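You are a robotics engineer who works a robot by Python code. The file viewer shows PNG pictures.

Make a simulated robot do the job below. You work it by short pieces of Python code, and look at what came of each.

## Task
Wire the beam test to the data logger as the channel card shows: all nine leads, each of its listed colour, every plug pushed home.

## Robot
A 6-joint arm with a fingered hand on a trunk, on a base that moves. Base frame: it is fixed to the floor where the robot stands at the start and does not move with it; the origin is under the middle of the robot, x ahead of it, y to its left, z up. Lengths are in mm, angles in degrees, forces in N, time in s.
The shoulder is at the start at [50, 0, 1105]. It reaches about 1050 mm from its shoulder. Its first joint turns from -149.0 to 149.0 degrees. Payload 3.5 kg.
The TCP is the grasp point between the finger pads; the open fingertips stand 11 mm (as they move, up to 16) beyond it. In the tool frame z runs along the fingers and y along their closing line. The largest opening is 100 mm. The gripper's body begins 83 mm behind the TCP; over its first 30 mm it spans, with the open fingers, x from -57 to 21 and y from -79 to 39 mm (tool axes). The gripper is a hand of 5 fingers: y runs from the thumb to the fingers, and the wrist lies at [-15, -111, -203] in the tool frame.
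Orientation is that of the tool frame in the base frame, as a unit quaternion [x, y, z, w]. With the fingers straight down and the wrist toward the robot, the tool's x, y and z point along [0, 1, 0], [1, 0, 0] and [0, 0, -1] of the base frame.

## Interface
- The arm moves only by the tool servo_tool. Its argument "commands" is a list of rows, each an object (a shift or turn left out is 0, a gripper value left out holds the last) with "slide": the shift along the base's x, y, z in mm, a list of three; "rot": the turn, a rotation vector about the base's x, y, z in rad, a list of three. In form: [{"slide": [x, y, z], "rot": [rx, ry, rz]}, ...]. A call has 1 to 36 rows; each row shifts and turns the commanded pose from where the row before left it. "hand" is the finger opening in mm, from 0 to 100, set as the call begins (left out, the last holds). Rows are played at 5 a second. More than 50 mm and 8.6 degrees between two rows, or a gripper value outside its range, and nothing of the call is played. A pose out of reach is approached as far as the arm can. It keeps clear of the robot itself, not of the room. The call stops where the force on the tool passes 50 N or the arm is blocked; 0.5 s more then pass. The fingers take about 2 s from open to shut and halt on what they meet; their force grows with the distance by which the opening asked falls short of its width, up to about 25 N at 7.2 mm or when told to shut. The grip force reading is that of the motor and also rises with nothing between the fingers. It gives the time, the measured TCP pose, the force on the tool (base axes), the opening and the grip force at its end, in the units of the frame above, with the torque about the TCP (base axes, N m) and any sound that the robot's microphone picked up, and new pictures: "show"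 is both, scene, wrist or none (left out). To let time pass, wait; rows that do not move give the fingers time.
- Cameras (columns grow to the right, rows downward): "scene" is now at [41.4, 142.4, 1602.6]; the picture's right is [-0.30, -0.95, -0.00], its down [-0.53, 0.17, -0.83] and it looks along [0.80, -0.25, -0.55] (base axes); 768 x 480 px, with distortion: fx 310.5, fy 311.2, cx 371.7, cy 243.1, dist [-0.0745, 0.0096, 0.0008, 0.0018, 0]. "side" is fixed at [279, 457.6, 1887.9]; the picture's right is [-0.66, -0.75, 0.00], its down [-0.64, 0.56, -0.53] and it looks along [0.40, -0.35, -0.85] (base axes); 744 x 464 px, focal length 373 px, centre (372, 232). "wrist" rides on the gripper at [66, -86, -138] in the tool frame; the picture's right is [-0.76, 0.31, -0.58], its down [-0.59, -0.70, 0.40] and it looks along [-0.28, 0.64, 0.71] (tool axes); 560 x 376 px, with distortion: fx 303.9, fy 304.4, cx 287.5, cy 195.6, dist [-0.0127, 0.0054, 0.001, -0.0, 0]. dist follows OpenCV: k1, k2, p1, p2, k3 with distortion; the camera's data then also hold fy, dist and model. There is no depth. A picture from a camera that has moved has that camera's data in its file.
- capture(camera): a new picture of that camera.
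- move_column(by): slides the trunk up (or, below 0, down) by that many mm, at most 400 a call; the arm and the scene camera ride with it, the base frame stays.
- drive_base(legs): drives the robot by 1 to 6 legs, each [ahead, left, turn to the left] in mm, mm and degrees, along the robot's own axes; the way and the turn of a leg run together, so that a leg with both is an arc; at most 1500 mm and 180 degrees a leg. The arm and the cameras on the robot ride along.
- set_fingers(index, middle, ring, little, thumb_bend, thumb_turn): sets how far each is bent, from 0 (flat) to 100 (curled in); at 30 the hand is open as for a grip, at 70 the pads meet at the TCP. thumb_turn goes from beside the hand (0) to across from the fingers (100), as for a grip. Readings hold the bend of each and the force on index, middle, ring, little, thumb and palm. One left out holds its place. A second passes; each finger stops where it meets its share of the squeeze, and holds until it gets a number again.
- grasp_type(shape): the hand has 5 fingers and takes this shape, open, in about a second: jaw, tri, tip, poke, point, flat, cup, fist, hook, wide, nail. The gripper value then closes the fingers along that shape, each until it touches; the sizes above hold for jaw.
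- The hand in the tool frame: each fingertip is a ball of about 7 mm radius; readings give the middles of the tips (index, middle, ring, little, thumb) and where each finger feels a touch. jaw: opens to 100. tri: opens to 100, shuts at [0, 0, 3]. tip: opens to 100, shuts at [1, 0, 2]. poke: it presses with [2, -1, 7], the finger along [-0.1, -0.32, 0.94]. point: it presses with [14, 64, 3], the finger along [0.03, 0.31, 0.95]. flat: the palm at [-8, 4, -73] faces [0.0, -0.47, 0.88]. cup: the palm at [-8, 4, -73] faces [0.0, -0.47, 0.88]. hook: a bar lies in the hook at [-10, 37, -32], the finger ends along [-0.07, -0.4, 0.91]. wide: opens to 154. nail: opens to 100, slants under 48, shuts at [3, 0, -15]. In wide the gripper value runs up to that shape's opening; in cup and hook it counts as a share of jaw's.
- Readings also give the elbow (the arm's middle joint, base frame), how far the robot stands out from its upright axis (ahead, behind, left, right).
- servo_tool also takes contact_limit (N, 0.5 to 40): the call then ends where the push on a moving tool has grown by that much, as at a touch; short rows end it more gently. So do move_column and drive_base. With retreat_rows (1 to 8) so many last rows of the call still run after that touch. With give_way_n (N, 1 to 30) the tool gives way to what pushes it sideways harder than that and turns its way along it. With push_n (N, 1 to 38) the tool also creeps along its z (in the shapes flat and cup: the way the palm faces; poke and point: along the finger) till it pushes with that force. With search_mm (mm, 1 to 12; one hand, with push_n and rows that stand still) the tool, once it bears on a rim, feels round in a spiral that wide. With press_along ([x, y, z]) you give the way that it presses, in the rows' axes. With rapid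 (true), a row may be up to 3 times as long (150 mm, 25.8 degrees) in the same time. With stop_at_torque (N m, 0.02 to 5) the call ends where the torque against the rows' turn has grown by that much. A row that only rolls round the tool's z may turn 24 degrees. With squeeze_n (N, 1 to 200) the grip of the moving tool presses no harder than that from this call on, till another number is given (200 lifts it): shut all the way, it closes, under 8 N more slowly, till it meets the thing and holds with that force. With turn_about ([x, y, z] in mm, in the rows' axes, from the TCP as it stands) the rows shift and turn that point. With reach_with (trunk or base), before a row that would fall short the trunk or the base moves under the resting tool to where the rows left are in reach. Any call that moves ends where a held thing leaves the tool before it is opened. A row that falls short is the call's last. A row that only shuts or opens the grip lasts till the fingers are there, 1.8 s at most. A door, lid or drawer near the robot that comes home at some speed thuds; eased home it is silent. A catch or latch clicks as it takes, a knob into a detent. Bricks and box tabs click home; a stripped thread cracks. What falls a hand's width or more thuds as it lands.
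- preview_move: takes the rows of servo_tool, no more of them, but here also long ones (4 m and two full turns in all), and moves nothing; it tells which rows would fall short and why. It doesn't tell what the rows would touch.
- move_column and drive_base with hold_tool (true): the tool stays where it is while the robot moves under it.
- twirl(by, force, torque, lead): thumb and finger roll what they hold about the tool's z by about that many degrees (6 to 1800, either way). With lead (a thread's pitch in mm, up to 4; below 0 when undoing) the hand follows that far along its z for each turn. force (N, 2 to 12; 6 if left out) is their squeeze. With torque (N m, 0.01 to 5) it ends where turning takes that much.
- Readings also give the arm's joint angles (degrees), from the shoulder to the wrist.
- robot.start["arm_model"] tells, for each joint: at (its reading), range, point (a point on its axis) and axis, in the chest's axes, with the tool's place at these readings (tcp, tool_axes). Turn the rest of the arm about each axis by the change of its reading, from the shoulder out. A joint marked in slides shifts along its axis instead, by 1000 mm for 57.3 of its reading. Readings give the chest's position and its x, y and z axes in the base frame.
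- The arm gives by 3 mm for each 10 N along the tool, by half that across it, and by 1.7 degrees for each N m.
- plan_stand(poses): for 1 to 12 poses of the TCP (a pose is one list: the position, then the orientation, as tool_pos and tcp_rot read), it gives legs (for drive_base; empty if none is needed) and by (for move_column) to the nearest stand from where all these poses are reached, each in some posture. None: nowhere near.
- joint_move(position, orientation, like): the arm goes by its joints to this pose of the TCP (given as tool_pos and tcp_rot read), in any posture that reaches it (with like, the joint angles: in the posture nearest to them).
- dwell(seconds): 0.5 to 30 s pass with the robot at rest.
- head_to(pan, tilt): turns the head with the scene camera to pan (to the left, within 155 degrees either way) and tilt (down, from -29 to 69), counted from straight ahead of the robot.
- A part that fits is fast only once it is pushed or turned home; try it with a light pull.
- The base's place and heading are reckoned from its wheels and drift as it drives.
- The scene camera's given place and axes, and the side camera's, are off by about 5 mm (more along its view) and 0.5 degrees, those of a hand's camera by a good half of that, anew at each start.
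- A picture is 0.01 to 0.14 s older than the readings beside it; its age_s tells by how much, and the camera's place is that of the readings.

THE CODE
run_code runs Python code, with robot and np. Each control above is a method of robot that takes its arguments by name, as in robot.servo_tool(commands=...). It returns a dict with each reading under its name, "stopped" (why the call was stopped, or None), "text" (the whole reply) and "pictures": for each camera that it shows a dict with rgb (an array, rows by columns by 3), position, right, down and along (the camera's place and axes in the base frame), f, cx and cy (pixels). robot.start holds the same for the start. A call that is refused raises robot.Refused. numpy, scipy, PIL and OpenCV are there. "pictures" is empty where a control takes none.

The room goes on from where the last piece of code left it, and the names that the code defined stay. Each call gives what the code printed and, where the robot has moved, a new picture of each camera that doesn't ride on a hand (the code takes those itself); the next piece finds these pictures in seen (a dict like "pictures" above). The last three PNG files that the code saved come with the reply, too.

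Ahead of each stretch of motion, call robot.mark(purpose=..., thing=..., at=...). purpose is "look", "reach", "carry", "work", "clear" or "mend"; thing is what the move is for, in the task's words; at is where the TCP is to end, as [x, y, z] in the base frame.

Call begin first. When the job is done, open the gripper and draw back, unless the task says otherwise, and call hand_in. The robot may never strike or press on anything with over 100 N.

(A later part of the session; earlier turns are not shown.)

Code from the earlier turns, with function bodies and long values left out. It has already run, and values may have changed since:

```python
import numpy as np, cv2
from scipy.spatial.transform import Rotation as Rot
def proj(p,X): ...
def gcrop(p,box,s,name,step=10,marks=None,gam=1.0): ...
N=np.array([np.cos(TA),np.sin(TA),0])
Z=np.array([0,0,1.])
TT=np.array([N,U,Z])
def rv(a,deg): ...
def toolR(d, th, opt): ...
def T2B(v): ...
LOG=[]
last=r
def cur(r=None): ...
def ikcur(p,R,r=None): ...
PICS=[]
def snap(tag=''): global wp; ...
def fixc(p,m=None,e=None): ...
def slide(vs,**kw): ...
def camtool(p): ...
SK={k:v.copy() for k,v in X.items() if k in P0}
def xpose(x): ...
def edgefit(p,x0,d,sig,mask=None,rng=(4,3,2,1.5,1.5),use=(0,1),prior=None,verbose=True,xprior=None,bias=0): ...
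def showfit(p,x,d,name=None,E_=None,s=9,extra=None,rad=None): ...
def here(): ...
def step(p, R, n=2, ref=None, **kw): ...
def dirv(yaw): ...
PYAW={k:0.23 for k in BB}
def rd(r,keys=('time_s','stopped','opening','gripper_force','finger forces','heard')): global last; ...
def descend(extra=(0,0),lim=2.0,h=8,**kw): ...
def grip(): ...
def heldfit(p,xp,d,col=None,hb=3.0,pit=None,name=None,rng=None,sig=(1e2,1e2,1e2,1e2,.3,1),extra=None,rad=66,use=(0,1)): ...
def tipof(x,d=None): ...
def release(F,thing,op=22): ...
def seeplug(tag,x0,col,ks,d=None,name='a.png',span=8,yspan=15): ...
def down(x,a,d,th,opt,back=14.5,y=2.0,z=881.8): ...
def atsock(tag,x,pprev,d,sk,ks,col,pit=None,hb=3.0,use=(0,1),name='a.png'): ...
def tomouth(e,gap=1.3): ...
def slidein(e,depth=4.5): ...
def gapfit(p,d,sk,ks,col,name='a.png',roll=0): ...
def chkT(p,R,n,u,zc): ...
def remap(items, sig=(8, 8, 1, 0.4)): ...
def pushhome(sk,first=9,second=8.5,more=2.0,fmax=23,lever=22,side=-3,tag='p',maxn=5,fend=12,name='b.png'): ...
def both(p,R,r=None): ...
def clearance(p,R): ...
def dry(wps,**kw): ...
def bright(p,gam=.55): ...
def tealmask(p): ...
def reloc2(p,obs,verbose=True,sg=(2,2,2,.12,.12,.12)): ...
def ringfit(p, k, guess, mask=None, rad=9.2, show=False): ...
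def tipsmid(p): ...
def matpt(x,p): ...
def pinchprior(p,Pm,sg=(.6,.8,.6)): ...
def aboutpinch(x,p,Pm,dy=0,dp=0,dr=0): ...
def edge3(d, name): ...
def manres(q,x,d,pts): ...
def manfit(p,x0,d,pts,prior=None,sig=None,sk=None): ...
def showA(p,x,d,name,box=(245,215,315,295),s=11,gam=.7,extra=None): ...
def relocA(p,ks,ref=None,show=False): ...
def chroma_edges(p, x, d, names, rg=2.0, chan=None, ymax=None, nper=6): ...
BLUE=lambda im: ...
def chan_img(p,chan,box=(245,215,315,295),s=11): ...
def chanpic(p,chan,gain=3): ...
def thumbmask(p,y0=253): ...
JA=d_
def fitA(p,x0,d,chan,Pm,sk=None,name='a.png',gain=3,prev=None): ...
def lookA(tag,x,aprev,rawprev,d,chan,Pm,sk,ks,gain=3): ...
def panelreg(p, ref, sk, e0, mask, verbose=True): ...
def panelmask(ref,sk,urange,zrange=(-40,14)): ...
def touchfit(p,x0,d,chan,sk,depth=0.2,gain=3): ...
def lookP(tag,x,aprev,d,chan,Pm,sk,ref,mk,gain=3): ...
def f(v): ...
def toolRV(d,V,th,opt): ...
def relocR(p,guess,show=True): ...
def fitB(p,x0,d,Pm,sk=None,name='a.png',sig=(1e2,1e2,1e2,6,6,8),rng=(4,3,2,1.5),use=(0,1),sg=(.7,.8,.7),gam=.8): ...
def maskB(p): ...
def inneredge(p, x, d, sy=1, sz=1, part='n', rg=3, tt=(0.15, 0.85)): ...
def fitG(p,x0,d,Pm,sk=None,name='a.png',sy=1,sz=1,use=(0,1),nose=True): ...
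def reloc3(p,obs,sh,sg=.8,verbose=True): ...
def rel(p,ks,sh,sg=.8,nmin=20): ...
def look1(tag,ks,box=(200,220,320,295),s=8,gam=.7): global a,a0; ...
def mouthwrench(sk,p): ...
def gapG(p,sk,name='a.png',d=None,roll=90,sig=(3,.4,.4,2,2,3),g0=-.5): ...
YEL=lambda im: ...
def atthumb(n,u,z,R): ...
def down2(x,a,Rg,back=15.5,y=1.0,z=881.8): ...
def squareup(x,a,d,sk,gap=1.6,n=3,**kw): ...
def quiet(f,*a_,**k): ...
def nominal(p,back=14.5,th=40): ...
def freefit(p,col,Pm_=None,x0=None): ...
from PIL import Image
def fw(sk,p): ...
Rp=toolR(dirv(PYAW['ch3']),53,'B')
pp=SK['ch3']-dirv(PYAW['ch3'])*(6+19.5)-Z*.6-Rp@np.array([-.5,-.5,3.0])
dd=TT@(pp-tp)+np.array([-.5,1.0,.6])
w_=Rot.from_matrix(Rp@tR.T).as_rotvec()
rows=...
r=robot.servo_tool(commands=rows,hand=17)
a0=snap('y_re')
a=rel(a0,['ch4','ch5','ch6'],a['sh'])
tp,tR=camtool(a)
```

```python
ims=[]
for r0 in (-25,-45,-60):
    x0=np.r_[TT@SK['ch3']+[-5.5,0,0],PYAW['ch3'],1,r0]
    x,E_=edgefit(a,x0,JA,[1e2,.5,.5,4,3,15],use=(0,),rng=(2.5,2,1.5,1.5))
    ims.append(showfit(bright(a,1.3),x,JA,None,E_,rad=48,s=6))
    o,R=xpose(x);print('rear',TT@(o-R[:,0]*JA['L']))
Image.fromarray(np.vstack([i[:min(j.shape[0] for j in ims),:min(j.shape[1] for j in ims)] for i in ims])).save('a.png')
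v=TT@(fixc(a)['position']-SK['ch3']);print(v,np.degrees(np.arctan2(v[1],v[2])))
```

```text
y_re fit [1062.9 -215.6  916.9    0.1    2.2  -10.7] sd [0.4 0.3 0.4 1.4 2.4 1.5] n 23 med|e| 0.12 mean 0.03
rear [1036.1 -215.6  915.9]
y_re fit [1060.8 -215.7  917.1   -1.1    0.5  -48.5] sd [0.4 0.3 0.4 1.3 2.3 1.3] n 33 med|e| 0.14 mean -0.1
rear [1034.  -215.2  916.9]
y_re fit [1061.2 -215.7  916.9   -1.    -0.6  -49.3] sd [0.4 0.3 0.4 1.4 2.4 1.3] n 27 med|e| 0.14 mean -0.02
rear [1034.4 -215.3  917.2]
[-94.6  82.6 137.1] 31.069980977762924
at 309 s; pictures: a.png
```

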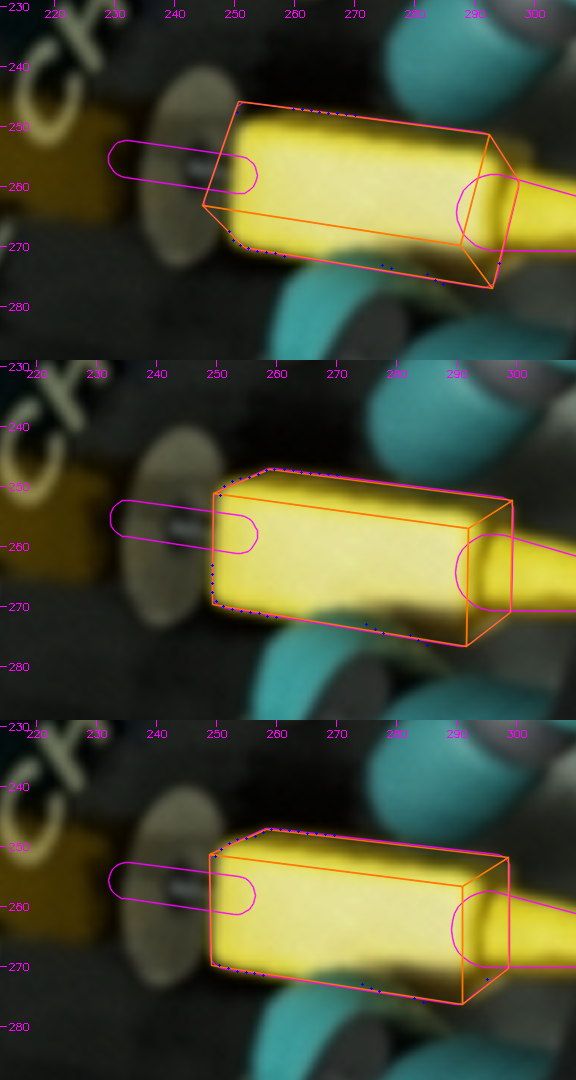

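```python
tp,tR=camtool(a)
Rn=rv(dirv(0),10)@tR
cm=T2B([1042.7,-215.7,916.9]);pn=cm-Rn@np.array([-.3,-.3,3.3])
print(TT@(pn-tp))
r=step(pn,Rn,n=2,ref=a)
r=grip();print(TT@np.array(r['force']),r['finger forces'])
a0=snap('y_gr');a=rel(a0,['ch4','ch5','ch6'],a['sh']);tp,tR=camtool(a);print(TT@tp)
for i in (0,4): print(TT@(tp+tR@np.array(last['fingertips'][i])))
F,C=mouthwrench('ch3',a)
gcrop(bright(a,1.1),(210,210,350,330),7,'z.png',marks=proj(fixc(a),[SK[k] for k in SK]));
```

```text
[-1.9  0.2  1.3]
time_s:310.9 | opening:4.3 | gripper_force:1.0 | finger forces:[2.3, 0.0, 0.1, 0.1, 3.2, 0.1]
time_s:311.6 | opening:12.7 | gripper_force:5.2 | finger forces:[3.8, 0.0, 0.1, 0.0, 5.7, 0.1]
   table [1040.6 -220.1  919.8] F [0.1 1.  5.9] M [-0.026, 0.025, 0.02]
time_s:312.5 | opening:12.6 | gripper_force:5.2 | finger forces:[3.8, 0.0, 0.0, 0.1, 5.9, 0.1]
   table [1040.6 -220.1  919.9] F [-0.5  0.8  5.4] M [0.002, 0.01, 0.04]
[2.2, 10.0, 2.2] [1.9, -6.7, 3.4] [[-1.4, 7.0, 4.9], None, None, None, [-0.5, -2.5, 6.1]]
[-0.5  0.8  5.4] [3.8, 0.0, 0.0, 0.1, 5.9, 0.1]
reloc ['ch4', 'ch5', 'ch6'] shift [-1.6  3.   0.9] rot [0.05, 0.06, -0.06] res [-0.1, 0.0, 0.1, 0.0, 0.1, 0.0]
[1039.9 -216.   921.2]
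[1042.8 -225.9  919.9]
[1043.8 -209.3  921.8]
   F [-0.5  0.9  5.3] r [28.4  0.1 -4. ] couple [ -2. 158.  15.] tips [2.2, 10.0, 2.2] [1.9, -6.7, 3.4] 3.8 5.9 [[-1.4, 7.0, 4.9], None, None, None, [-0.5, -2.5, 6.1]]
at 313 s; pictures: scene, side, z.png
```

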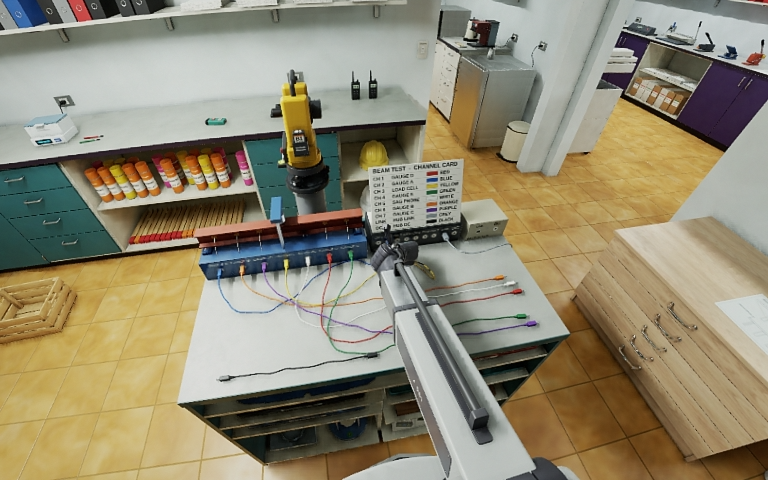

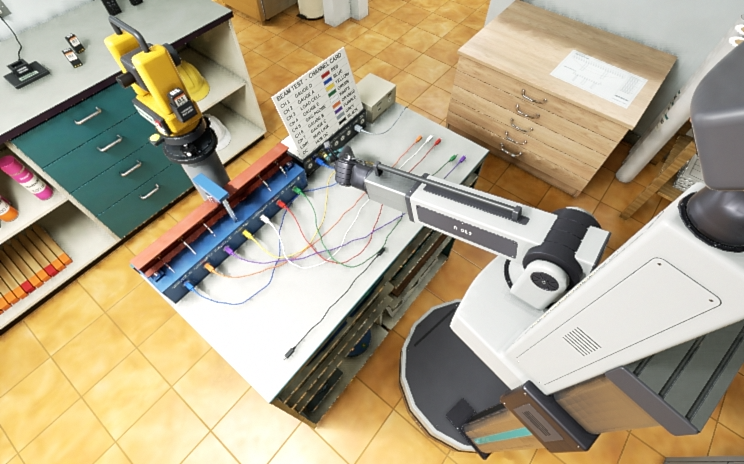

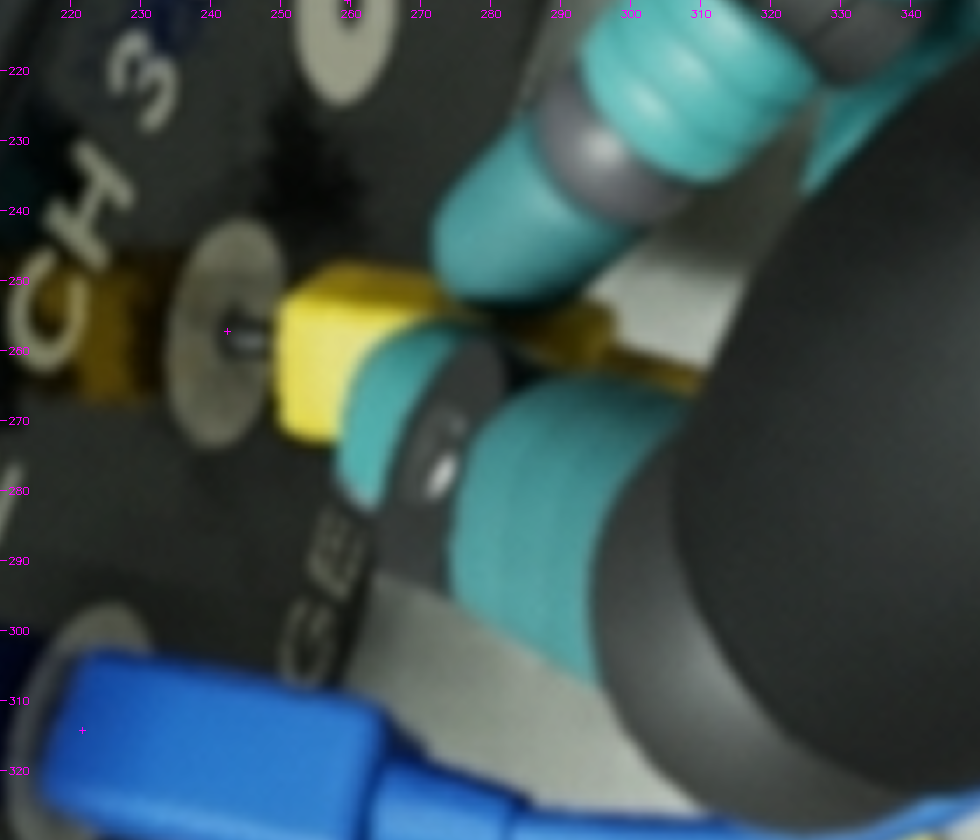

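```python
tp,tR=camtool(a)
for al in (25,30,35):
  for th in (45,50,53):
    Rn=rv(dirv(PYAW['ch3']),al)@toolR(dirv(PYAW['ch3']),th,'B');pn=cm-Rn@np.array([-.3,-.3,3.3])
    m=ikcur(pn,Rn);print(al,th,clearance(pn,Rn),round(m[0],1),np.round(m[1]),round(m[2]))
print(last['joint angles'])
```

```text
25 45 (15.8, 'log', 0) 40.7 [ -8.  79.   0.   7. -24. -44. 124.] 609
25 50 (15.9, 'log', 0) 39.3 [ -9.  77.   0.   7. -29. -40. 132.] 600
25 53 (15.9, 'log', 0) 35.3 [ -9.  76.   0.   7. -32. -38. 137.] 596
30 45 (15.8, 'log', 0) 41.0 [ -7.  79.   0.   7. -17. -44. 121.] 609
30 50 (15.9, 'log', 0) 39.6 [ -7.  78.   0.   7. -21. -40. 128.] 600
30 53 (15.9, 'log', 0) 38.6 [ -8.  77.   0.   7. -25. -37. 133.] 596
35 45 (15.8, 'log', 0) 41.2 [ -5.  79.   0.   7. -10. -44. 117.] 610
35 50 (15.9, 'log', 0) 39.9 [ -6.  78.   0.   7. -14. -40. 124.] 601
35 53 (15.9, 'log', 0) 38.6 [ -6.  77.   0.   7. -17. -37. 129.] 596
[-12.6, 74.8, 0.0, 7.1, -53.6, -41.8, 146.4]
at 313 s; pictures: none, as the robot has not moved
```

```python
Rn=rv(dirv(PYAW['ch3']),32)@toolR(dirv(PYAW['ch3']),50,'B');cm=T2B([1042.7,-215.7,916.7]);pn=cm-Rn@np.array([-.3,-.3,3.3])
dd=pn-tp+Z*1.8;w_=Rot.from_matrix(Rn@tR.T).as_rotvec();print(TT@dd,np.degrees(TT@w_))
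rows=[{'slide':[float(v) for v in dd*i],'rot':[float(v) for v in w_*j]} for i,j in((0,.15),(.2,.3),(.4,.3),(.4,.25))]
r=robot.servo_tool(commands=rows,hand=23);rd(r);print(here(),TT@np.array(r['force']),r['fingertips'][0],r['fingertips'][4])
a0=snap('y_re2');a=rel(a0,['ch4','ch5','ch6'],a['sh']);tp,tR=camtool(a);print(TT@tp)
for i in (0,4): print(TT@(tp+tR@np.array(last['fingertips'][i])))
x0=np.r_[TT@SK['ch3']+[-7,0,0],PYAW['ch3'],1,-52]
x,E_=edgefit(a,x0,JA,[1e2,.5,.5,4,3,15],use=(0,),rng=(2.5,2,1.5,1.5))
showfit(bright(a,1.1),x,JA,'a.png',E_,rad=62,extra=[SK['ch3']])
o,R=xpose(x);print('rear',TT@(o-R[:,0]*JA['L']));print('plug pt in tool',tR.T@(o-R[:,0]*18.5-tp))
```

```text
[ 0.5 -1.2 -0.8] [22.1  2.6  1.3]
time_s:314.8 | opening:21.6 | gripper_force:0.0 | finger forces:[0.0, 0.1, 0.0, 0.0, 0.1, 0.0]
[1042.  -221.2  918.1] [ 1.   0.3 -0.2] [0.3, 18.8, 4.3] [0.0, -19.2, 2.8]
reloc ['ch4', 'ch5', 'ch6'] shift [-0.7  3.6  0.9] rot [0.07, -0.03, -0.03] res [-0.2, -0.0, 0.0, -0.0, 0.1, 0.1]
[1040.8 -216.9  918.4]
[1044.2 -231.5  906.4]
[1043.1 -199.6  927. ]
y_re2 fit [1060.4 -215.7  917.5    2.4   -2.8  -42.7] sd [0.3 0.1 0.5 0.5 1.8 5.3] n 45 med|e| 0.22 mean -0.06
rear [1033.6 -216.9  918.8]
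plug pt in tool [ 0.5 -0.3  1. ]
at 315 s; pictures: scene, side, a.png
```

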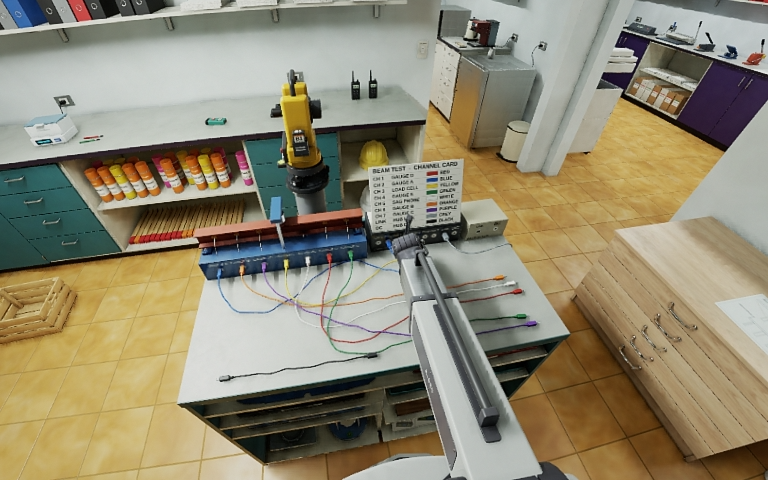

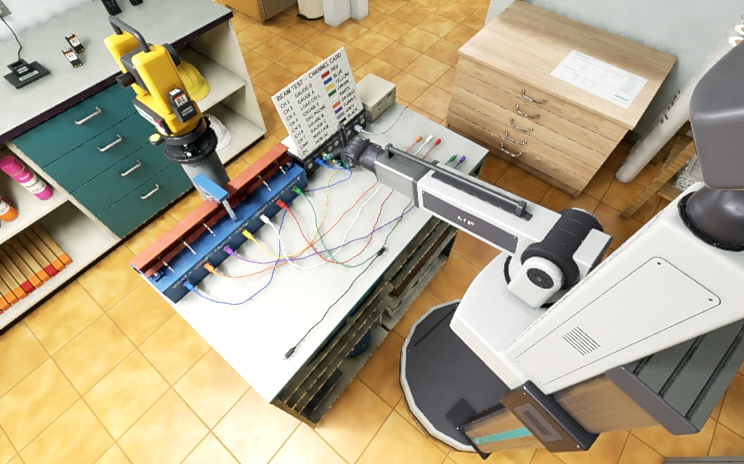

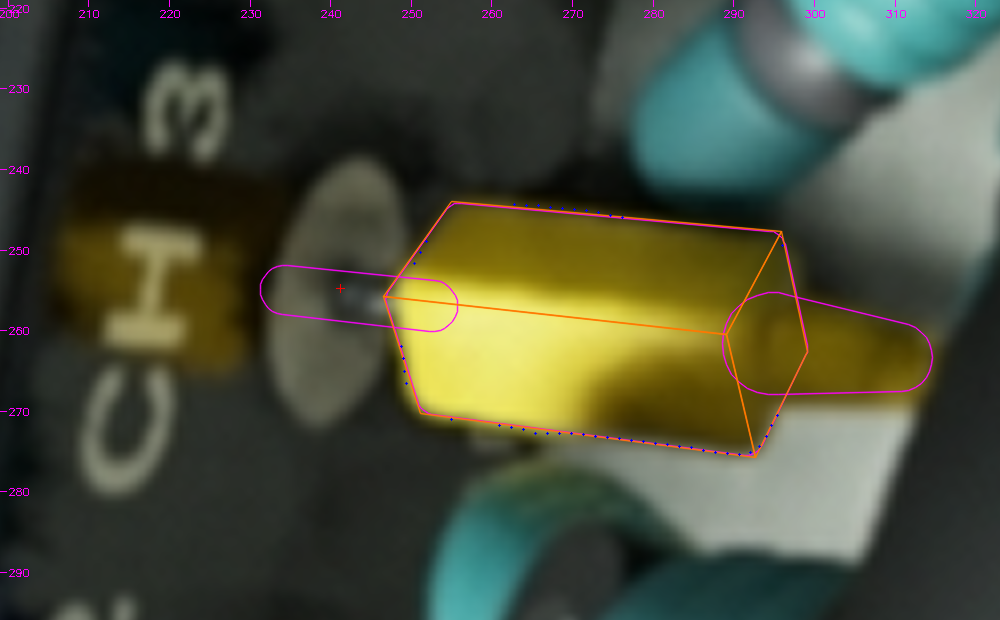

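```python
r=slide([[-.8,-.2,.3],[0,0,0],[0,0,0]],hand=0,squeeze_n=25)
if min(r['finger forces'][0],r['finger forces'][4])<15: r=slide([[0,0,0]]*3)
a0=snap('y_gr2');a=rel(a0,['ch4','ch5','ch6'],a['sh']);tp,tR=camtool(a);print(TT@tp)
F,C=mouthwrench('ch3',a)
gcrop(bright(a,1.0),(210,210,350,330),7,'z.png',marks=proj(fixc(a),[SK[k] for k in SK]));
```

```text
time_s:316.9 | opening:4.0 | gripper_force:21.5 | finger forces:[19.7, 0.0, 0.0, 0.1, 20.7, 0.0]
   table [1040.4 -221.2  919.1] F [-0.9 -0.1  0.5] M [-0.01, 0.002, 0.04]
reloc ['ch4', 'ch5', 'ch6'] shift [-0.3  3.6  0.2] rot [0.05, 0.01, -0.03] res [-0.1, -0.1, 0.0, -0.0, 0.1, 0.1]
[1039.6 -217.1  919. ]
   F [-0.2  0.4  0.2] r [28.7  1.2 -1.8] couple [-11.   7.  29.] tips [1.6, 11.4, 3.1] [-1.1, -8.8, 2.4] 19.7 20.7 [[0.4, 7.7, 2.6], None, None, None, [0.3, -4.0, 2.3]]
at 317 s; pictures: scene, side, z.png
```

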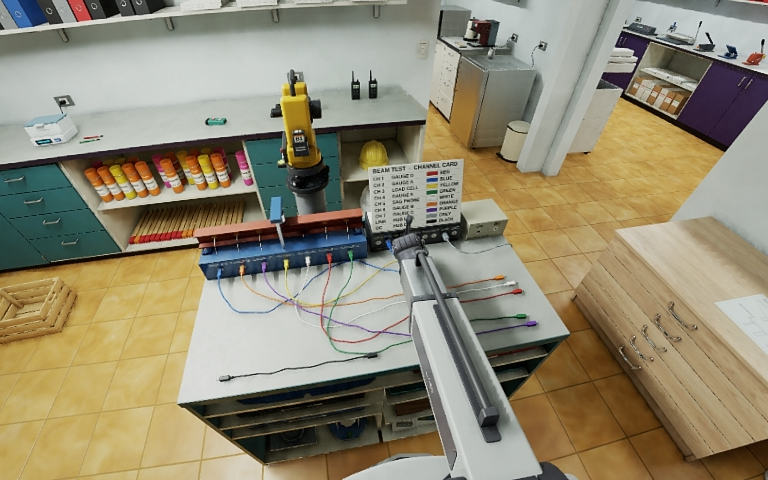

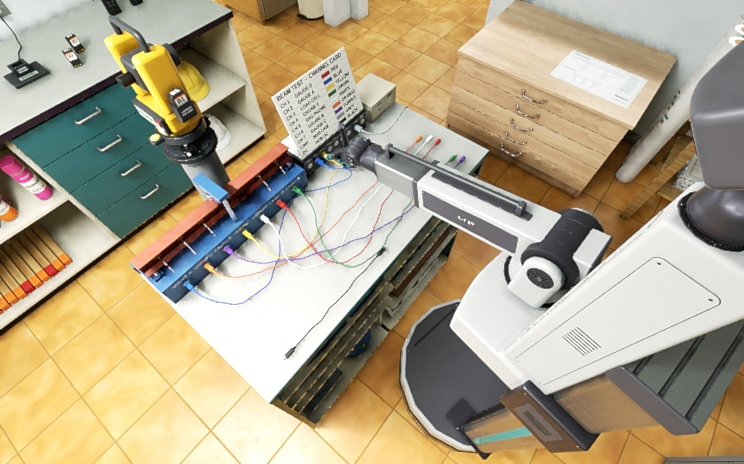

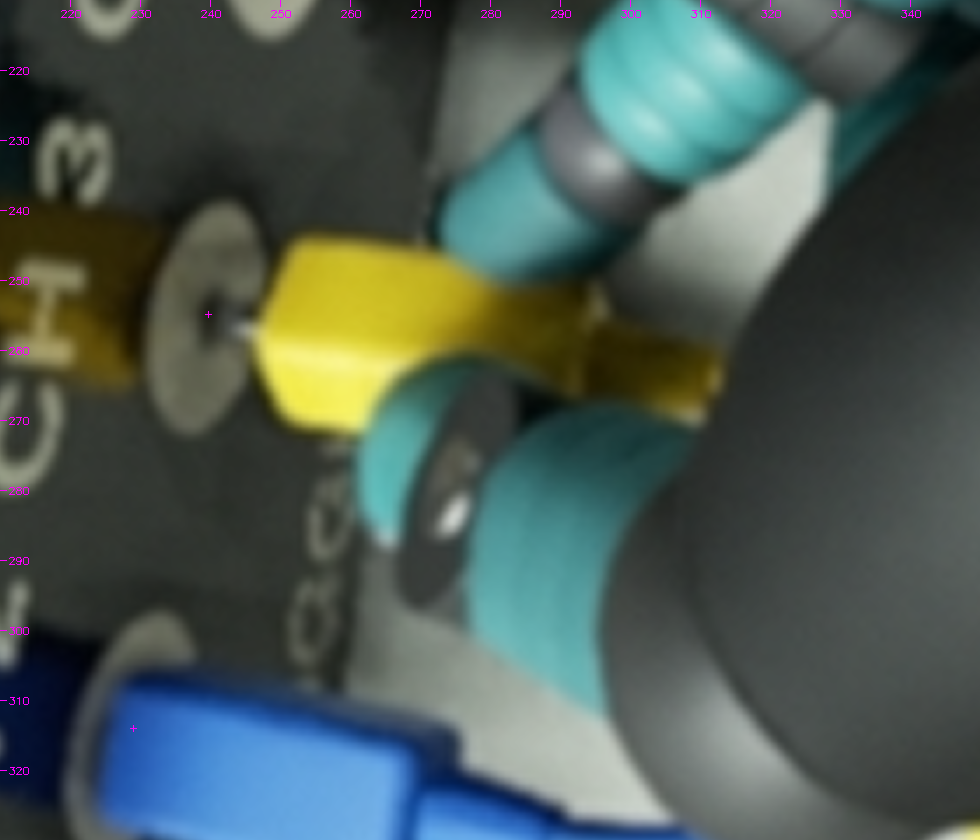

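```python
robot.mark(purpose='work',thing='push yellow plug home in CH3',at=[float(v) for v in cur()[0]+T2B([8,0,0])])
def pstep(rows,sk,ks,tag='p',box=(210,210,350,330),**kw):
    global a,a0
    r=slide(rows,**kw);a0=snap(tag);a=rel(a0,ks,a['sh']);F,C=mouthwrench(sk,a);print('   tcp',TT@camtool(a)[0])
    gcrop(a,box,7,'z.png',marks=proj(fixc(a),[SK[k] for k in SK]));return r,F,C
r,F,C=pstep([[3,0,0],[3,0,0],[2.5,0,0]],'ch3',['ch4','ch5','ch6'])
```

```text
time_s:317.9 | opening:4.7 | gripper_force:25.2 | finger forces:[25.3, 0.0, 0.1, 0.1, 27.1, 0.1]
   table [1044.3 -222.5  919.4] F [-12.9  -0.1   2.3] M [0.038, 0.095, -0.05]
reloc ['ch4', 'ch5', 'ch6'] shift [0.2 3.  0.3] rot [0.01, -0.02, -0.05] res [-0.1, -0.1, 0.0, -0.0, 0.1, 0.1]
   F [-12.9  -0.1   2.3] r [25.4  2.4 -2.2] couple [ 33. 124. -78.] tips [0.2, 10.1, 1.7] [-5.5, -9.1, 2.5] 25.3 27.1 [[1.0, 6.8, 3.3], None, None, None, [-4.3, -4.5, 3.1]]
   tcp [1042.9 -218.3  919.4]
at 318 s; pictures: scene, side, z.png
```

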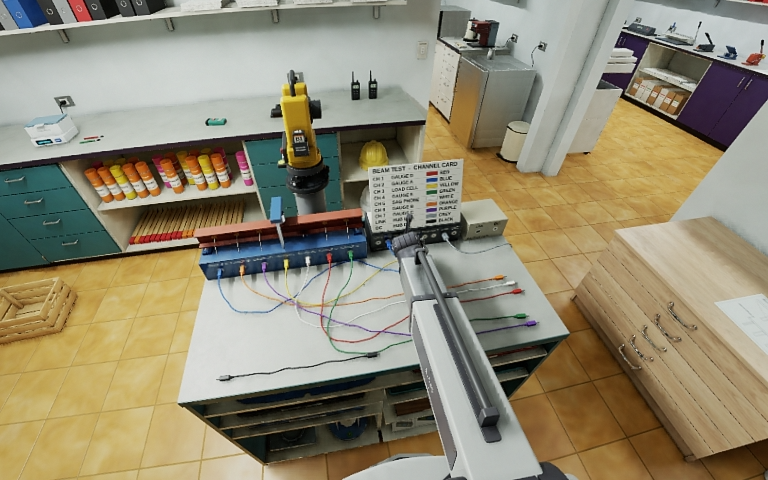

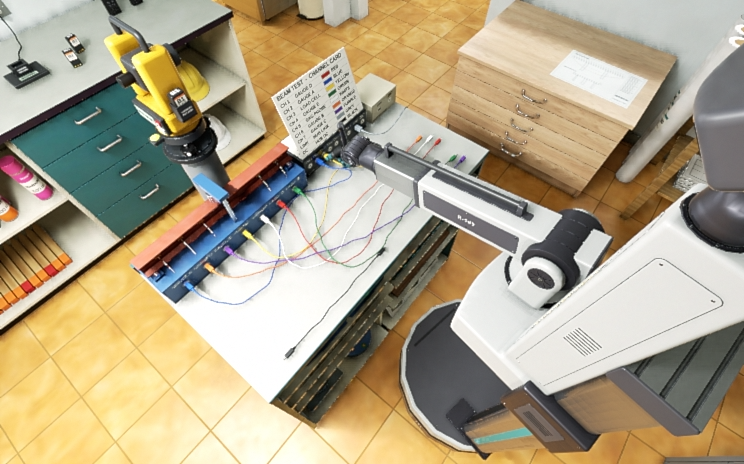

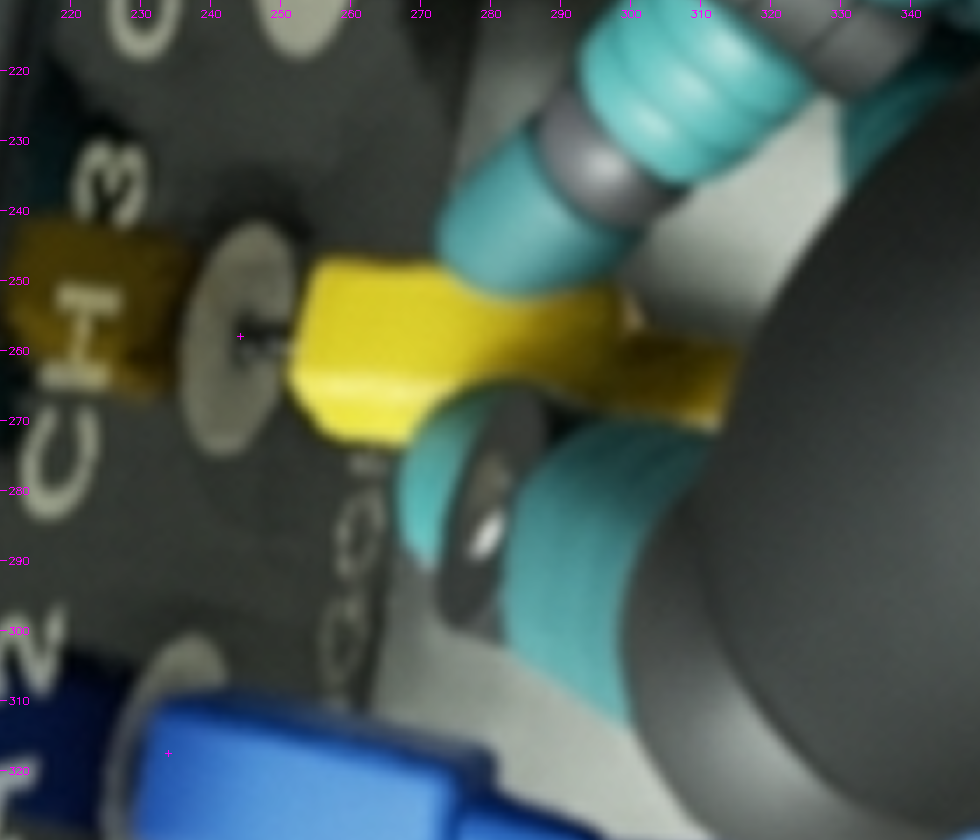

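```python
r,F,C=pstep([[.3,.9,1.2],[1.2,.6,.8],[1.5,0,.3]],'ch3',['ch4','ch5','ch6'])
```

```text
time_s:318.9 | opening:4.4 | gripper_force:25.0 | finger forces:[26.3, 0.0, 0.0, 0.0, 25.5, 0.0]
   table [1047.  -222.1  920.9] F [-13.6  -2.2   0. ] M [0.011, 0.059, -0.06]
reloc ['ch4', 'ch5', 'ch6'] shift [ 0.2  3.5 -0.1] rot [0.07, 0.02, -0.07] res [-0.2, -0.1, 0.1, 0.0, 0.2, 0.1]
   F [-13.6  -2.2   0. ] r [22.8  2.3 -3.9] couple [ 19.   6. -43.] tips [0.2, 10.1, 1.7] [-6.6, -7.9, 1.8] 26.3 25.5 [[0.6, 7.3, 2.8], None, None, None, [-6.3, -3.6, 2.1]]
   tcp [1045.5 -218.3  921.1]
at 319 s; pictures: scene, side, z.png
```

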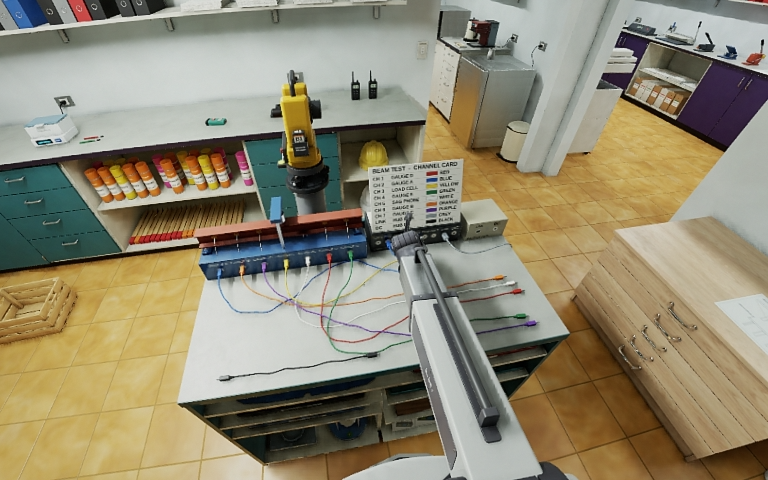

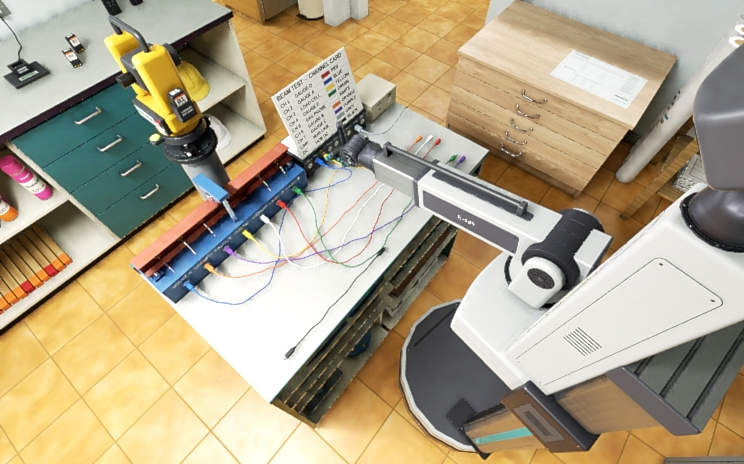

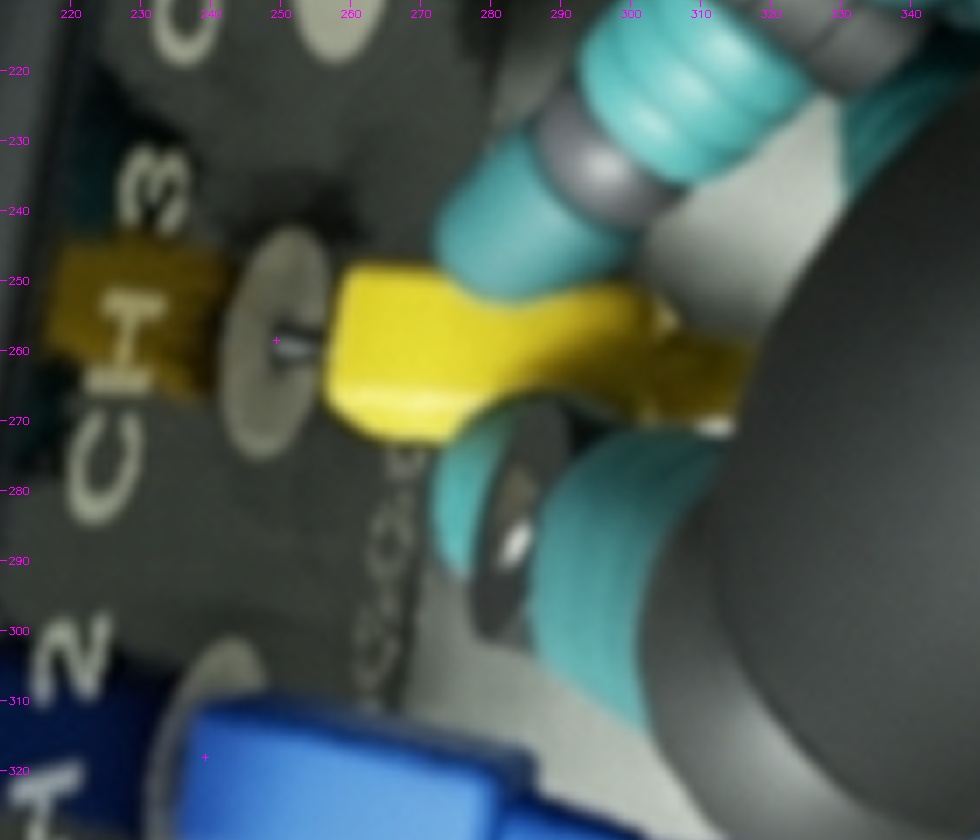

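```python
idx=[i for i,r in enumerate(LOG) if r.get('heard')]
for i in idx:
    print('---',LOG[i]['heard'])
    for r in LOG[i-3:i+2]:
        print(round(r['time_s'],1),np.round(TT@np.array(r['tool_pos']),1),np.round(TT@np.array(r['force']),1),r['fingertips'][0],r['fingertips'][4],r['finger forces'][0],r['finger forces'][4],'*' if r.get('heard') else '')
```

```text
--- snap
22.3 [1005.6  171.4  920.6] [0.8 0.5 0.3] [2.2, 13.4, 3.0] [3.8, -8.0, 2.7] 10.9 11.0 
24.7 [1013.9  172.   919.2] [-2.3 -1.1 -0.1] [4.4, 12.8, 3.0] [2.1, -7.4, 2.8] 16.2 14.3 
27.3 [1022.8  171.4  921.1] [-2.1  1.2 -1. ] [0.6, 12.1, 2.4] [2.1, -7.4, 2.8] 23.8 24.5 
29.8 [1029.3  171.6  922.6] [-15.7   1.4   3.1] [1.6, 12.5, 4.3] [-3.3, -6.4, 3.1] 24.4 26.5 *
30.8 [1026.1  171.2  920.6] [5.6 1.4 1. ] [1.6, 12.5, 4.3] [-1.3, -7.8, 3.4] 24.1 25.7 
--- snap
76.4 [1016.3  388.7  920.5] [-4.7 -1.4 -0.3] [0.7, 13.6, 3.0] [0.6, -5.8, 2.3] 22.5 21.7 
77.3 [1018.3  389.2  918.7] [-11.3  -1.8   0.2] [1.1, 14.9, 3.4] [-1.3, -6.0, 1.2] 22.1 21.1 
78.4 [1019.8  390.4  921. ] [-16.   -0.8  -0.7] [1.1, 14.9, 3.4] [-3.0, -5.0, 1.0] 22.5 21.6 
79.3 [1024.8  388.7  921.1] [-12.9  -0.6  -1.2] [1.1, 14.9, 3.4] [-1.9, -5.8, 0.1] 22.0 22.3 *
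80.2 [1022.1  389.5  920.6] [-0.4  2.4 -1.9] [0.9, 13.9, 2.7] [0.8, -5.7, 1.6] 21.3 23.2 
--- snap
99.4 [1009.4  103.3  919.5] [ 1.   0.9 -0.2] [1.3, 13.1, 2.9] [2.4, -7.5, 2.2] 9.1 9.0 
101.1 [1012.6  102.1  920.9] [-2.  -1.5  0.2] [4.1, 11.6, 2.9] [2.0, -9.4, 2.6] 13.7 11.5 
102.4 [1020.9  101.6  920.5] [-9.3 -1.9  1.4] [0.9, 12.4, 2.5] [0.1, -6.9, 1.8] 24.1 21.8 
103.6 [1027.   102.1  920.6] [-10.9  -2.4   0.5] [0.6, 14.2, 3.3] [-0.2, -7.6, 1.2] 23.5 20.9 *
104.9 [1024.5  102.8  919.6] [ 0.6 -0.7  0.3] [0.8, 20.1, 4.2] [-1.2, -18.9, 2.5] 0.0 0.1 
--- snap
116.2 [1008.6  316.1  921.3] [ 0.  -0.4 -1.6] [0.6, 12.0, 2.8] [2.2, -10.1, 3.2] 10.7 10.8 
120.9 [1013.   315.4  920. ] [-1.  -0.7  0.4] [0.5, 10.3, 3.0] [1.0, -10.8, 3.0] 10.9 9.9 
122.3 [1020.4  315.7  920.7] [-4.1  0.5  0.8] [0.5, 10.3, 3.0] [0.2, -9.1, 3.7] 23.8 23.8 
123.4 [1025.4  315.9  920.2] [-8.5  1.   1.7] [0.9, 12.6, 3.6] [0.4, -7.7, 2.2] 23.6 23.8 *
124.2 [1027.3  315.8  921.4] [-12.5  -0.9   1. ] [0.9, 12.6, 3.6] [0.4, -7.7, 2.2] 24.6 23.4 
--- snap
141.3 [1012.6   30.2  919.5] [ 0.   0.6 -0.5] [1.1, 11.4, 1.5] [2.4, -10.2, 2.3] 7.8 7.8 
142.6 [1017.1   29.8  918.4] [-1.3 -0.8  0. ] [1.1, 11.4, 1.5] [2.4, -10.2, 2.3] 8.0 8.0 
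143.7 [1023.5   27.4  920.1] [-8.1 -0.9  1.2] [1.4, 11.8, 3.1] [0.7, -8.4, 1.8] 21.6 20.5 
144.8 [1031.    27.3  921.1] [-13.7  -2.6   1.4] [1.4, 11.8, 3.1] [0.6, -8.0, 1.9] 22.6 19.7 *
146.0 [1028.    28.9  919.6] [0.1 0.2 0.2] [1.3, 17.0, 2.7] [0.3, -12.1, 1.6] 0.1 0.0 
--- snap
156.7 [1010.6  244.6  919.3] [-0.5 -0.5  0.2] [1.7, 12.2, 3.1] [1.5, -8.4, 2.0] 10.1 10.1 
157.8 [1013.3  242.1  918.3] [-1.3  0.2 -0.2] [1.7, 12.2, 3.1] [1.5, -8.4, 2.0] 10.0 10.3 
159.3 [1022.2  245.1  919.8] [-7.  -0.2  0.9] [1.7, 12.2, 3.1] [2.4, -8.0, 2.3] 22.7 22.5 
160.3 [1027.   243.3  920.4] [-14.1  -0.4   0.6] [1.7, 12.2, 3.1] [1.0, -7.6, 2.5] 24.4 23.8 *
161.6 [1023.4  243.4  919.4] [ 0.4 -0.5 -0.8] [-0.2, 19.7, 3.9] [-0.1, -20.3, 2.6] 0.0 0.1 
--- snap
174.3 [1009.3  -40.2  920.2] [0.4 0.9 0.1] [0.8, 15.6, 3.4] [2.0, -7.2, 2.6] 10.6 10.6 
175.4 [1014.7  -40.5  919.3] [-0.6  1.5 -0.2] [0.8, 15.6, 3.4] [2.0, -7.2, 2.6] 10.5 10.8 
176.6 [1021.3  -42.   919.3] [-7.8 -0.9  1.5] [1.6, 13.8, 3.7] [0.8, -4.6, 2.0] 24.7 23.9 
177.6 [1029.4  -41.9  921.1] [-13.2  -1.7   1.4] [1.3, 15.6, 4.3] [-0.4, -5.0, 2.0] 25.2 24.7 *
178.9 [1025.9  -40.1  919.1] [ 0.6 -0.2  0.5] [0.8, 22.8, 3.7] [-0.6, -19.2, 3.0] 0.0 0.1 
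--- snap
200.3 [1037.1 -188.4  920.4] [-0.4 -0.3  0.8] [1.4, 11.1, 3.6] [-1.2, -9.6, 2.7] 11.4 11.5 
201.4 [1040.6 -187.6  920.5] [-0.3 -0.8  0.6] [1.4, 10.8, 2.6] [-1.2, -9.6, 2.7] 12.3 12.1 
202.7 [1046.9 -186.7  921. ] [-8.4  0.6  0.6] [1.9, 10.1, 2.9] [0.2, -9.5, 3.3] 24.9 24.6 
203.8 [1053.7 -188.1  920.8] [-14.4   1.4   0.6] [1.9, 10.1, 2.9] [0.9, -8.8, 3.3] 26.2 24.7 *
205.1 [1049.7 -188.3  920.1] [ 0.4  0.1 -0.3] [0.2, 17.1, 3.2] [0.9, -16.7, 4.0] 0.0 0.1 
--- snap
257.6 [1030.2 -397.9  919. ] [-13.5  -0.6  -0.5] [1.6, 7.9, 2.5] [-0.4, -9.8, 3.9] 13.7 2.8 
258.6 [1031.7 -395.6  917.5] [-16.2  -1.2   0.3] [1.8, 7.2, 1.0] [-0.9, -9.8, 3.4] 17.8 3.9 
259.7 [1033.2 -396.7  918.6] [-19.   -2.9  -0.1] [2.5, 7.1, 2.4] [-0.9, -9.8, 3.4] 19.9 5.1 
260.6 [1034.2 -397.9  917.4] [-21.6  -3.4  -0.6] [2.5, 7.1, 2.4] [-0.9, -9.8, 3.4] 23.3 6.9 *
261.2 [1035.6 -397.8  918.1] [-26.3  -4.4  -0.7] [2.5, 7.1, 2.4] [-1.1, -9.7, 3.4] 24.2 8.6
at 319 s; pictures: none, as the robot has not moved
```

```python
sel=[p for p in PICS if p.get('r') and any(abs(p['r']['time_s']-t)<.15 for t in (201.4,202.7,203.8,298.2,299.4,300.5,301.1,317.9,318.9))]
seen_t=set();ims=[]
for p in sel:
    t=round(p['r']['time_s'],1)
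    if t in seen_t: continue
    seen_t.add(t)
    sk='ch2' if t<250 else 'ch3'
    q=rel(p,['ch3','ch4','ch5'] if t<250 else ['ch4','ch5','ch6'],[0,3,.5]);c_=proj(fixc(q),SK[sk])[0]
    mk=proj(fixc(q),[SK[sk]-N*k for k in (0,)]+[SK[sk]-N*k+Z*5.7 for k in (0,2.5,5,7.5,10)])
    im=gcrop(bright(q,.7),(c_[0]-16,c_[1]-18,c_[0]+34,c_[1]+18),8,None,marks=mk,step=0)
    cv2.putText(im,f"{t} F{np.round(TT@np.array(p['r']['force']))[0]}",(5,15),0,.5,(255,255,255),1);ims.append(im[:280,:392])
while len(ims)%3: ims.append(ims[-1]*0)
Image.fromarray(np.vstack([np.hstack(ims[i:i+3]) for i in range(0,len(ims),3)])).save('z.png')
```

```text
reloc ['ch3'] shift [-0.   3.7  1. ] rot [0.02, -0.02, 0.04] res [0.0, -0.0]
reloc ['ch3'] shift [0.2 3.8 1.6] rot [0.03, -0.05, 0.03] res [0.0, -0.0]
reloc ['ch3'] shift [-0.3  3.5 -0.1] rot [-0.01, 0.03, 0.02] res [-0.0, -0.0]
reloc ['ch4', 'ch5', 'ch6'] shift [-1.1  3.2  0.5] rot [0.0, 0.05, -0.11] res [-0.1, 0.0, 0.0, 0.0, 0.2, -0.0]
reloc ['ch4', 'ch5', 'ch6'] shift [-0.1  2.5  0.9] rot [-0.01, -0.01, -0.09] res [-0.2, -0.1, -0.0, 0.0, 0.2, 0.0]
reloc ['ch4', 'ch5', 'ch6'] shift [-1.6  2.7  0.2] rot [0.01, 0.07, -0.12] res [-0.1, -0.0, 0.0, -0.0, 0.2, 0.1]
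reloc ['ch4', 'ch5', 'ch6'] shift [-0.9  3.  -0.1] rot [0.05, 0.05, -0.12] res [-0.2, -0.1, 0.0, -0.0, 0.2, 0.1]
reloc ['ch4', 'ch5', 'ch6'] shift [0.2 2.9 0.4] rot [0.03, -0.0, -0.04] res [-0.1, -0.0, 0.0, -0.0, 0.1, 0.1]
reloc ['ch4', 'ch5', 'ch6'] shift [ 0.2  3.5 -0. ] rot [0.08, 0.02, -0.07] res [-0.2, -0.1, 0.1, 0.0, 0.2, 0.1]
at 319 s; pictures: z.png
```

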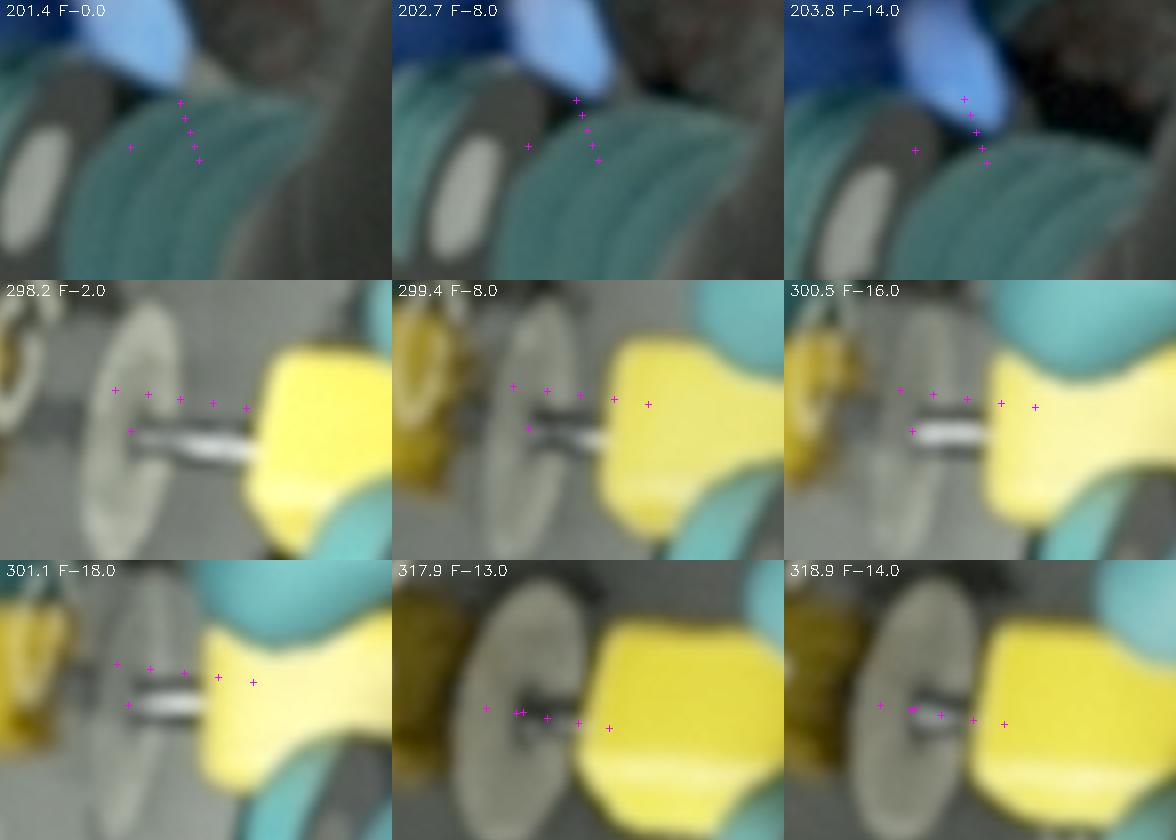

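```python
r,F,C=pstep([[3,0,.4],[3,0,.4]],'ch3',['ch4','ch5','ch6'])
```

```text
time_s:319.9 | opening:3.8 | gripper_force:24.7 | finger forces:[27.9, 0.0, 0.0, 0.0, 26.0, 0.1]
   table [1051.9 -222.3  920.8] F [-18.   -2.7   2.3] M [-0.027, 0.127, -0.16]
reloc ['ch4', 'ch5', 'ch6'] shift [-0.6  3.9  0.8] rot [0.0, 0.02, -0.07] res [-0.1, 0.1, 0.0, -0.0, 0.2, -0.1]
   F [-18.   -2.7   2.3] r [17.8  2.8 -4.2] couple [ -22.   92. -163.] tips [2.2, 8.5, 2.3] [-11.5, -7.5, 1.4] 27.9 26.0 [[-0.4, 6.0, 3.6], None, None, None, [-8.6, -3.3, 0.5]]
   tcp [1050.5 -218.7  921.4]
at 320 s; pictures: scene, side, z.png
```

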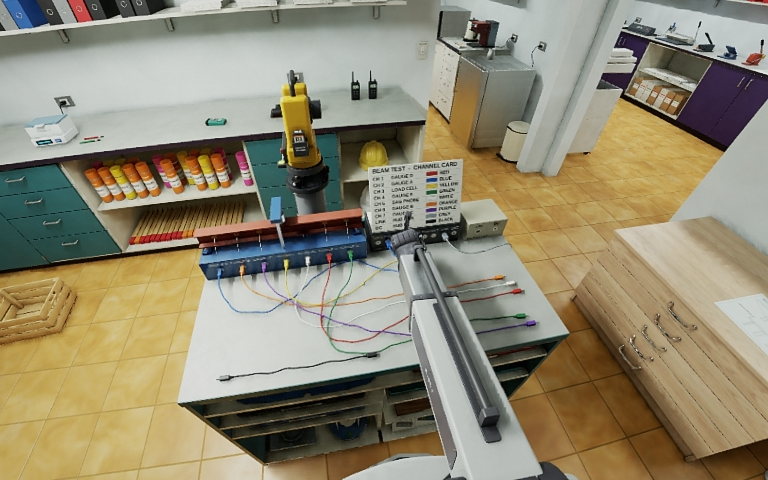

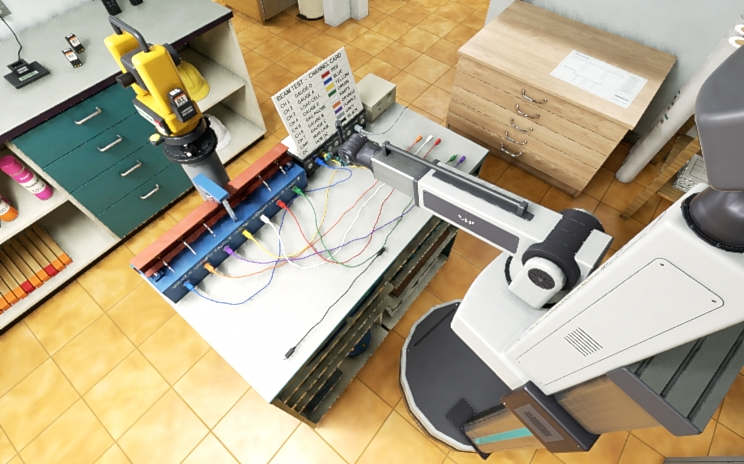

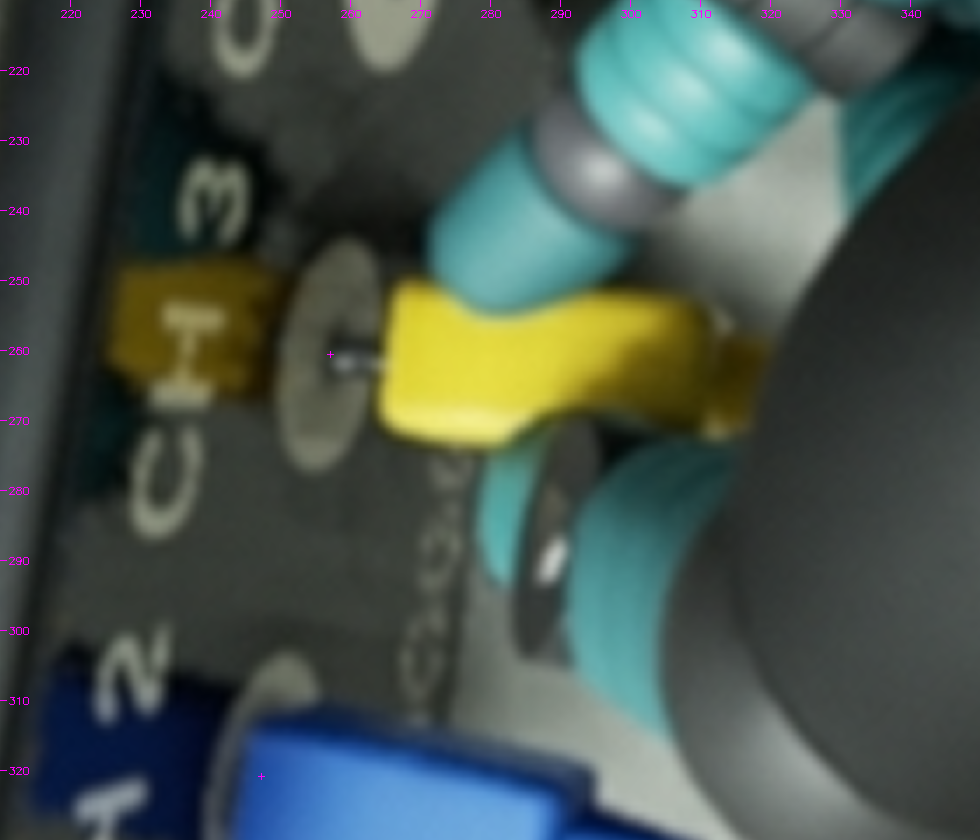

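```python
robot.mark(purpose='mend',thing='straighten yellow plug in CH3',at=[float(v) for v in cur()[0]+T2B([-7,0,0])])
r,F,C=pstep([[-4.5,-.3,-.7],[-4.5,-.4,-.7],[-3.5,-.3,-.4]],'ch3',['ch4','ch5','ch6'])
x0=np.r_[TT@SK['ch3']+[-8,0,0],PYAW['ch3'],0,25]
x,E_=edgefit(a,x0,JA,[1e2,.3,.3,4,4,20],use=(0,),rng=(3,2,1.5,1.5),mask=maskB(a))
showfit(a,x,JA,'a.png',E_,rad=62,extra=[SK['ch3']]);print(matpt(x,a))
```

```text
time_s:320.8 | opening:3.5 | gripper_force:25.4 | finger forces:[28.6, 0.1, 0.1, 0.0, 25.5, 0.0]
   table [1048.6 -222.3  919.1] F [ 4.2 -2.8  3.4] M [-0.01, 0.002, -0.14]
reloc ['ch4', 'ch5', 'ch6'] shift [-0.8  3.5  0.3] rot [0.03, 0.03, -0.08] res [-0.1, -0.1, 0.0, 0.0, 0.2, 0.1]
   F [ 4.2 -2.8  3.4] r [21.2  2.2 -3.8] couple [ -7.  90. -71.] tips [3.3, 9.7, 1.8] [-9.2, -7.4, 1.7] 28.6 25.5 [[1.1, 6.1, 2.8], None, None, None, [-6.2, -3.9, 1.0]]
   tcp [1047.  -218.1  921. ]
p fit [1060.7 -215.8  917.2    3.3    1.6    8.2] sd [0.3 0.1 0.3 0.5 3.3 1.2] n 25 med|e| 0.09 mean -0.02
[-14.3  -0.6   0.8]
at 321 s; pictures: scene, side, z.png, a.png
```

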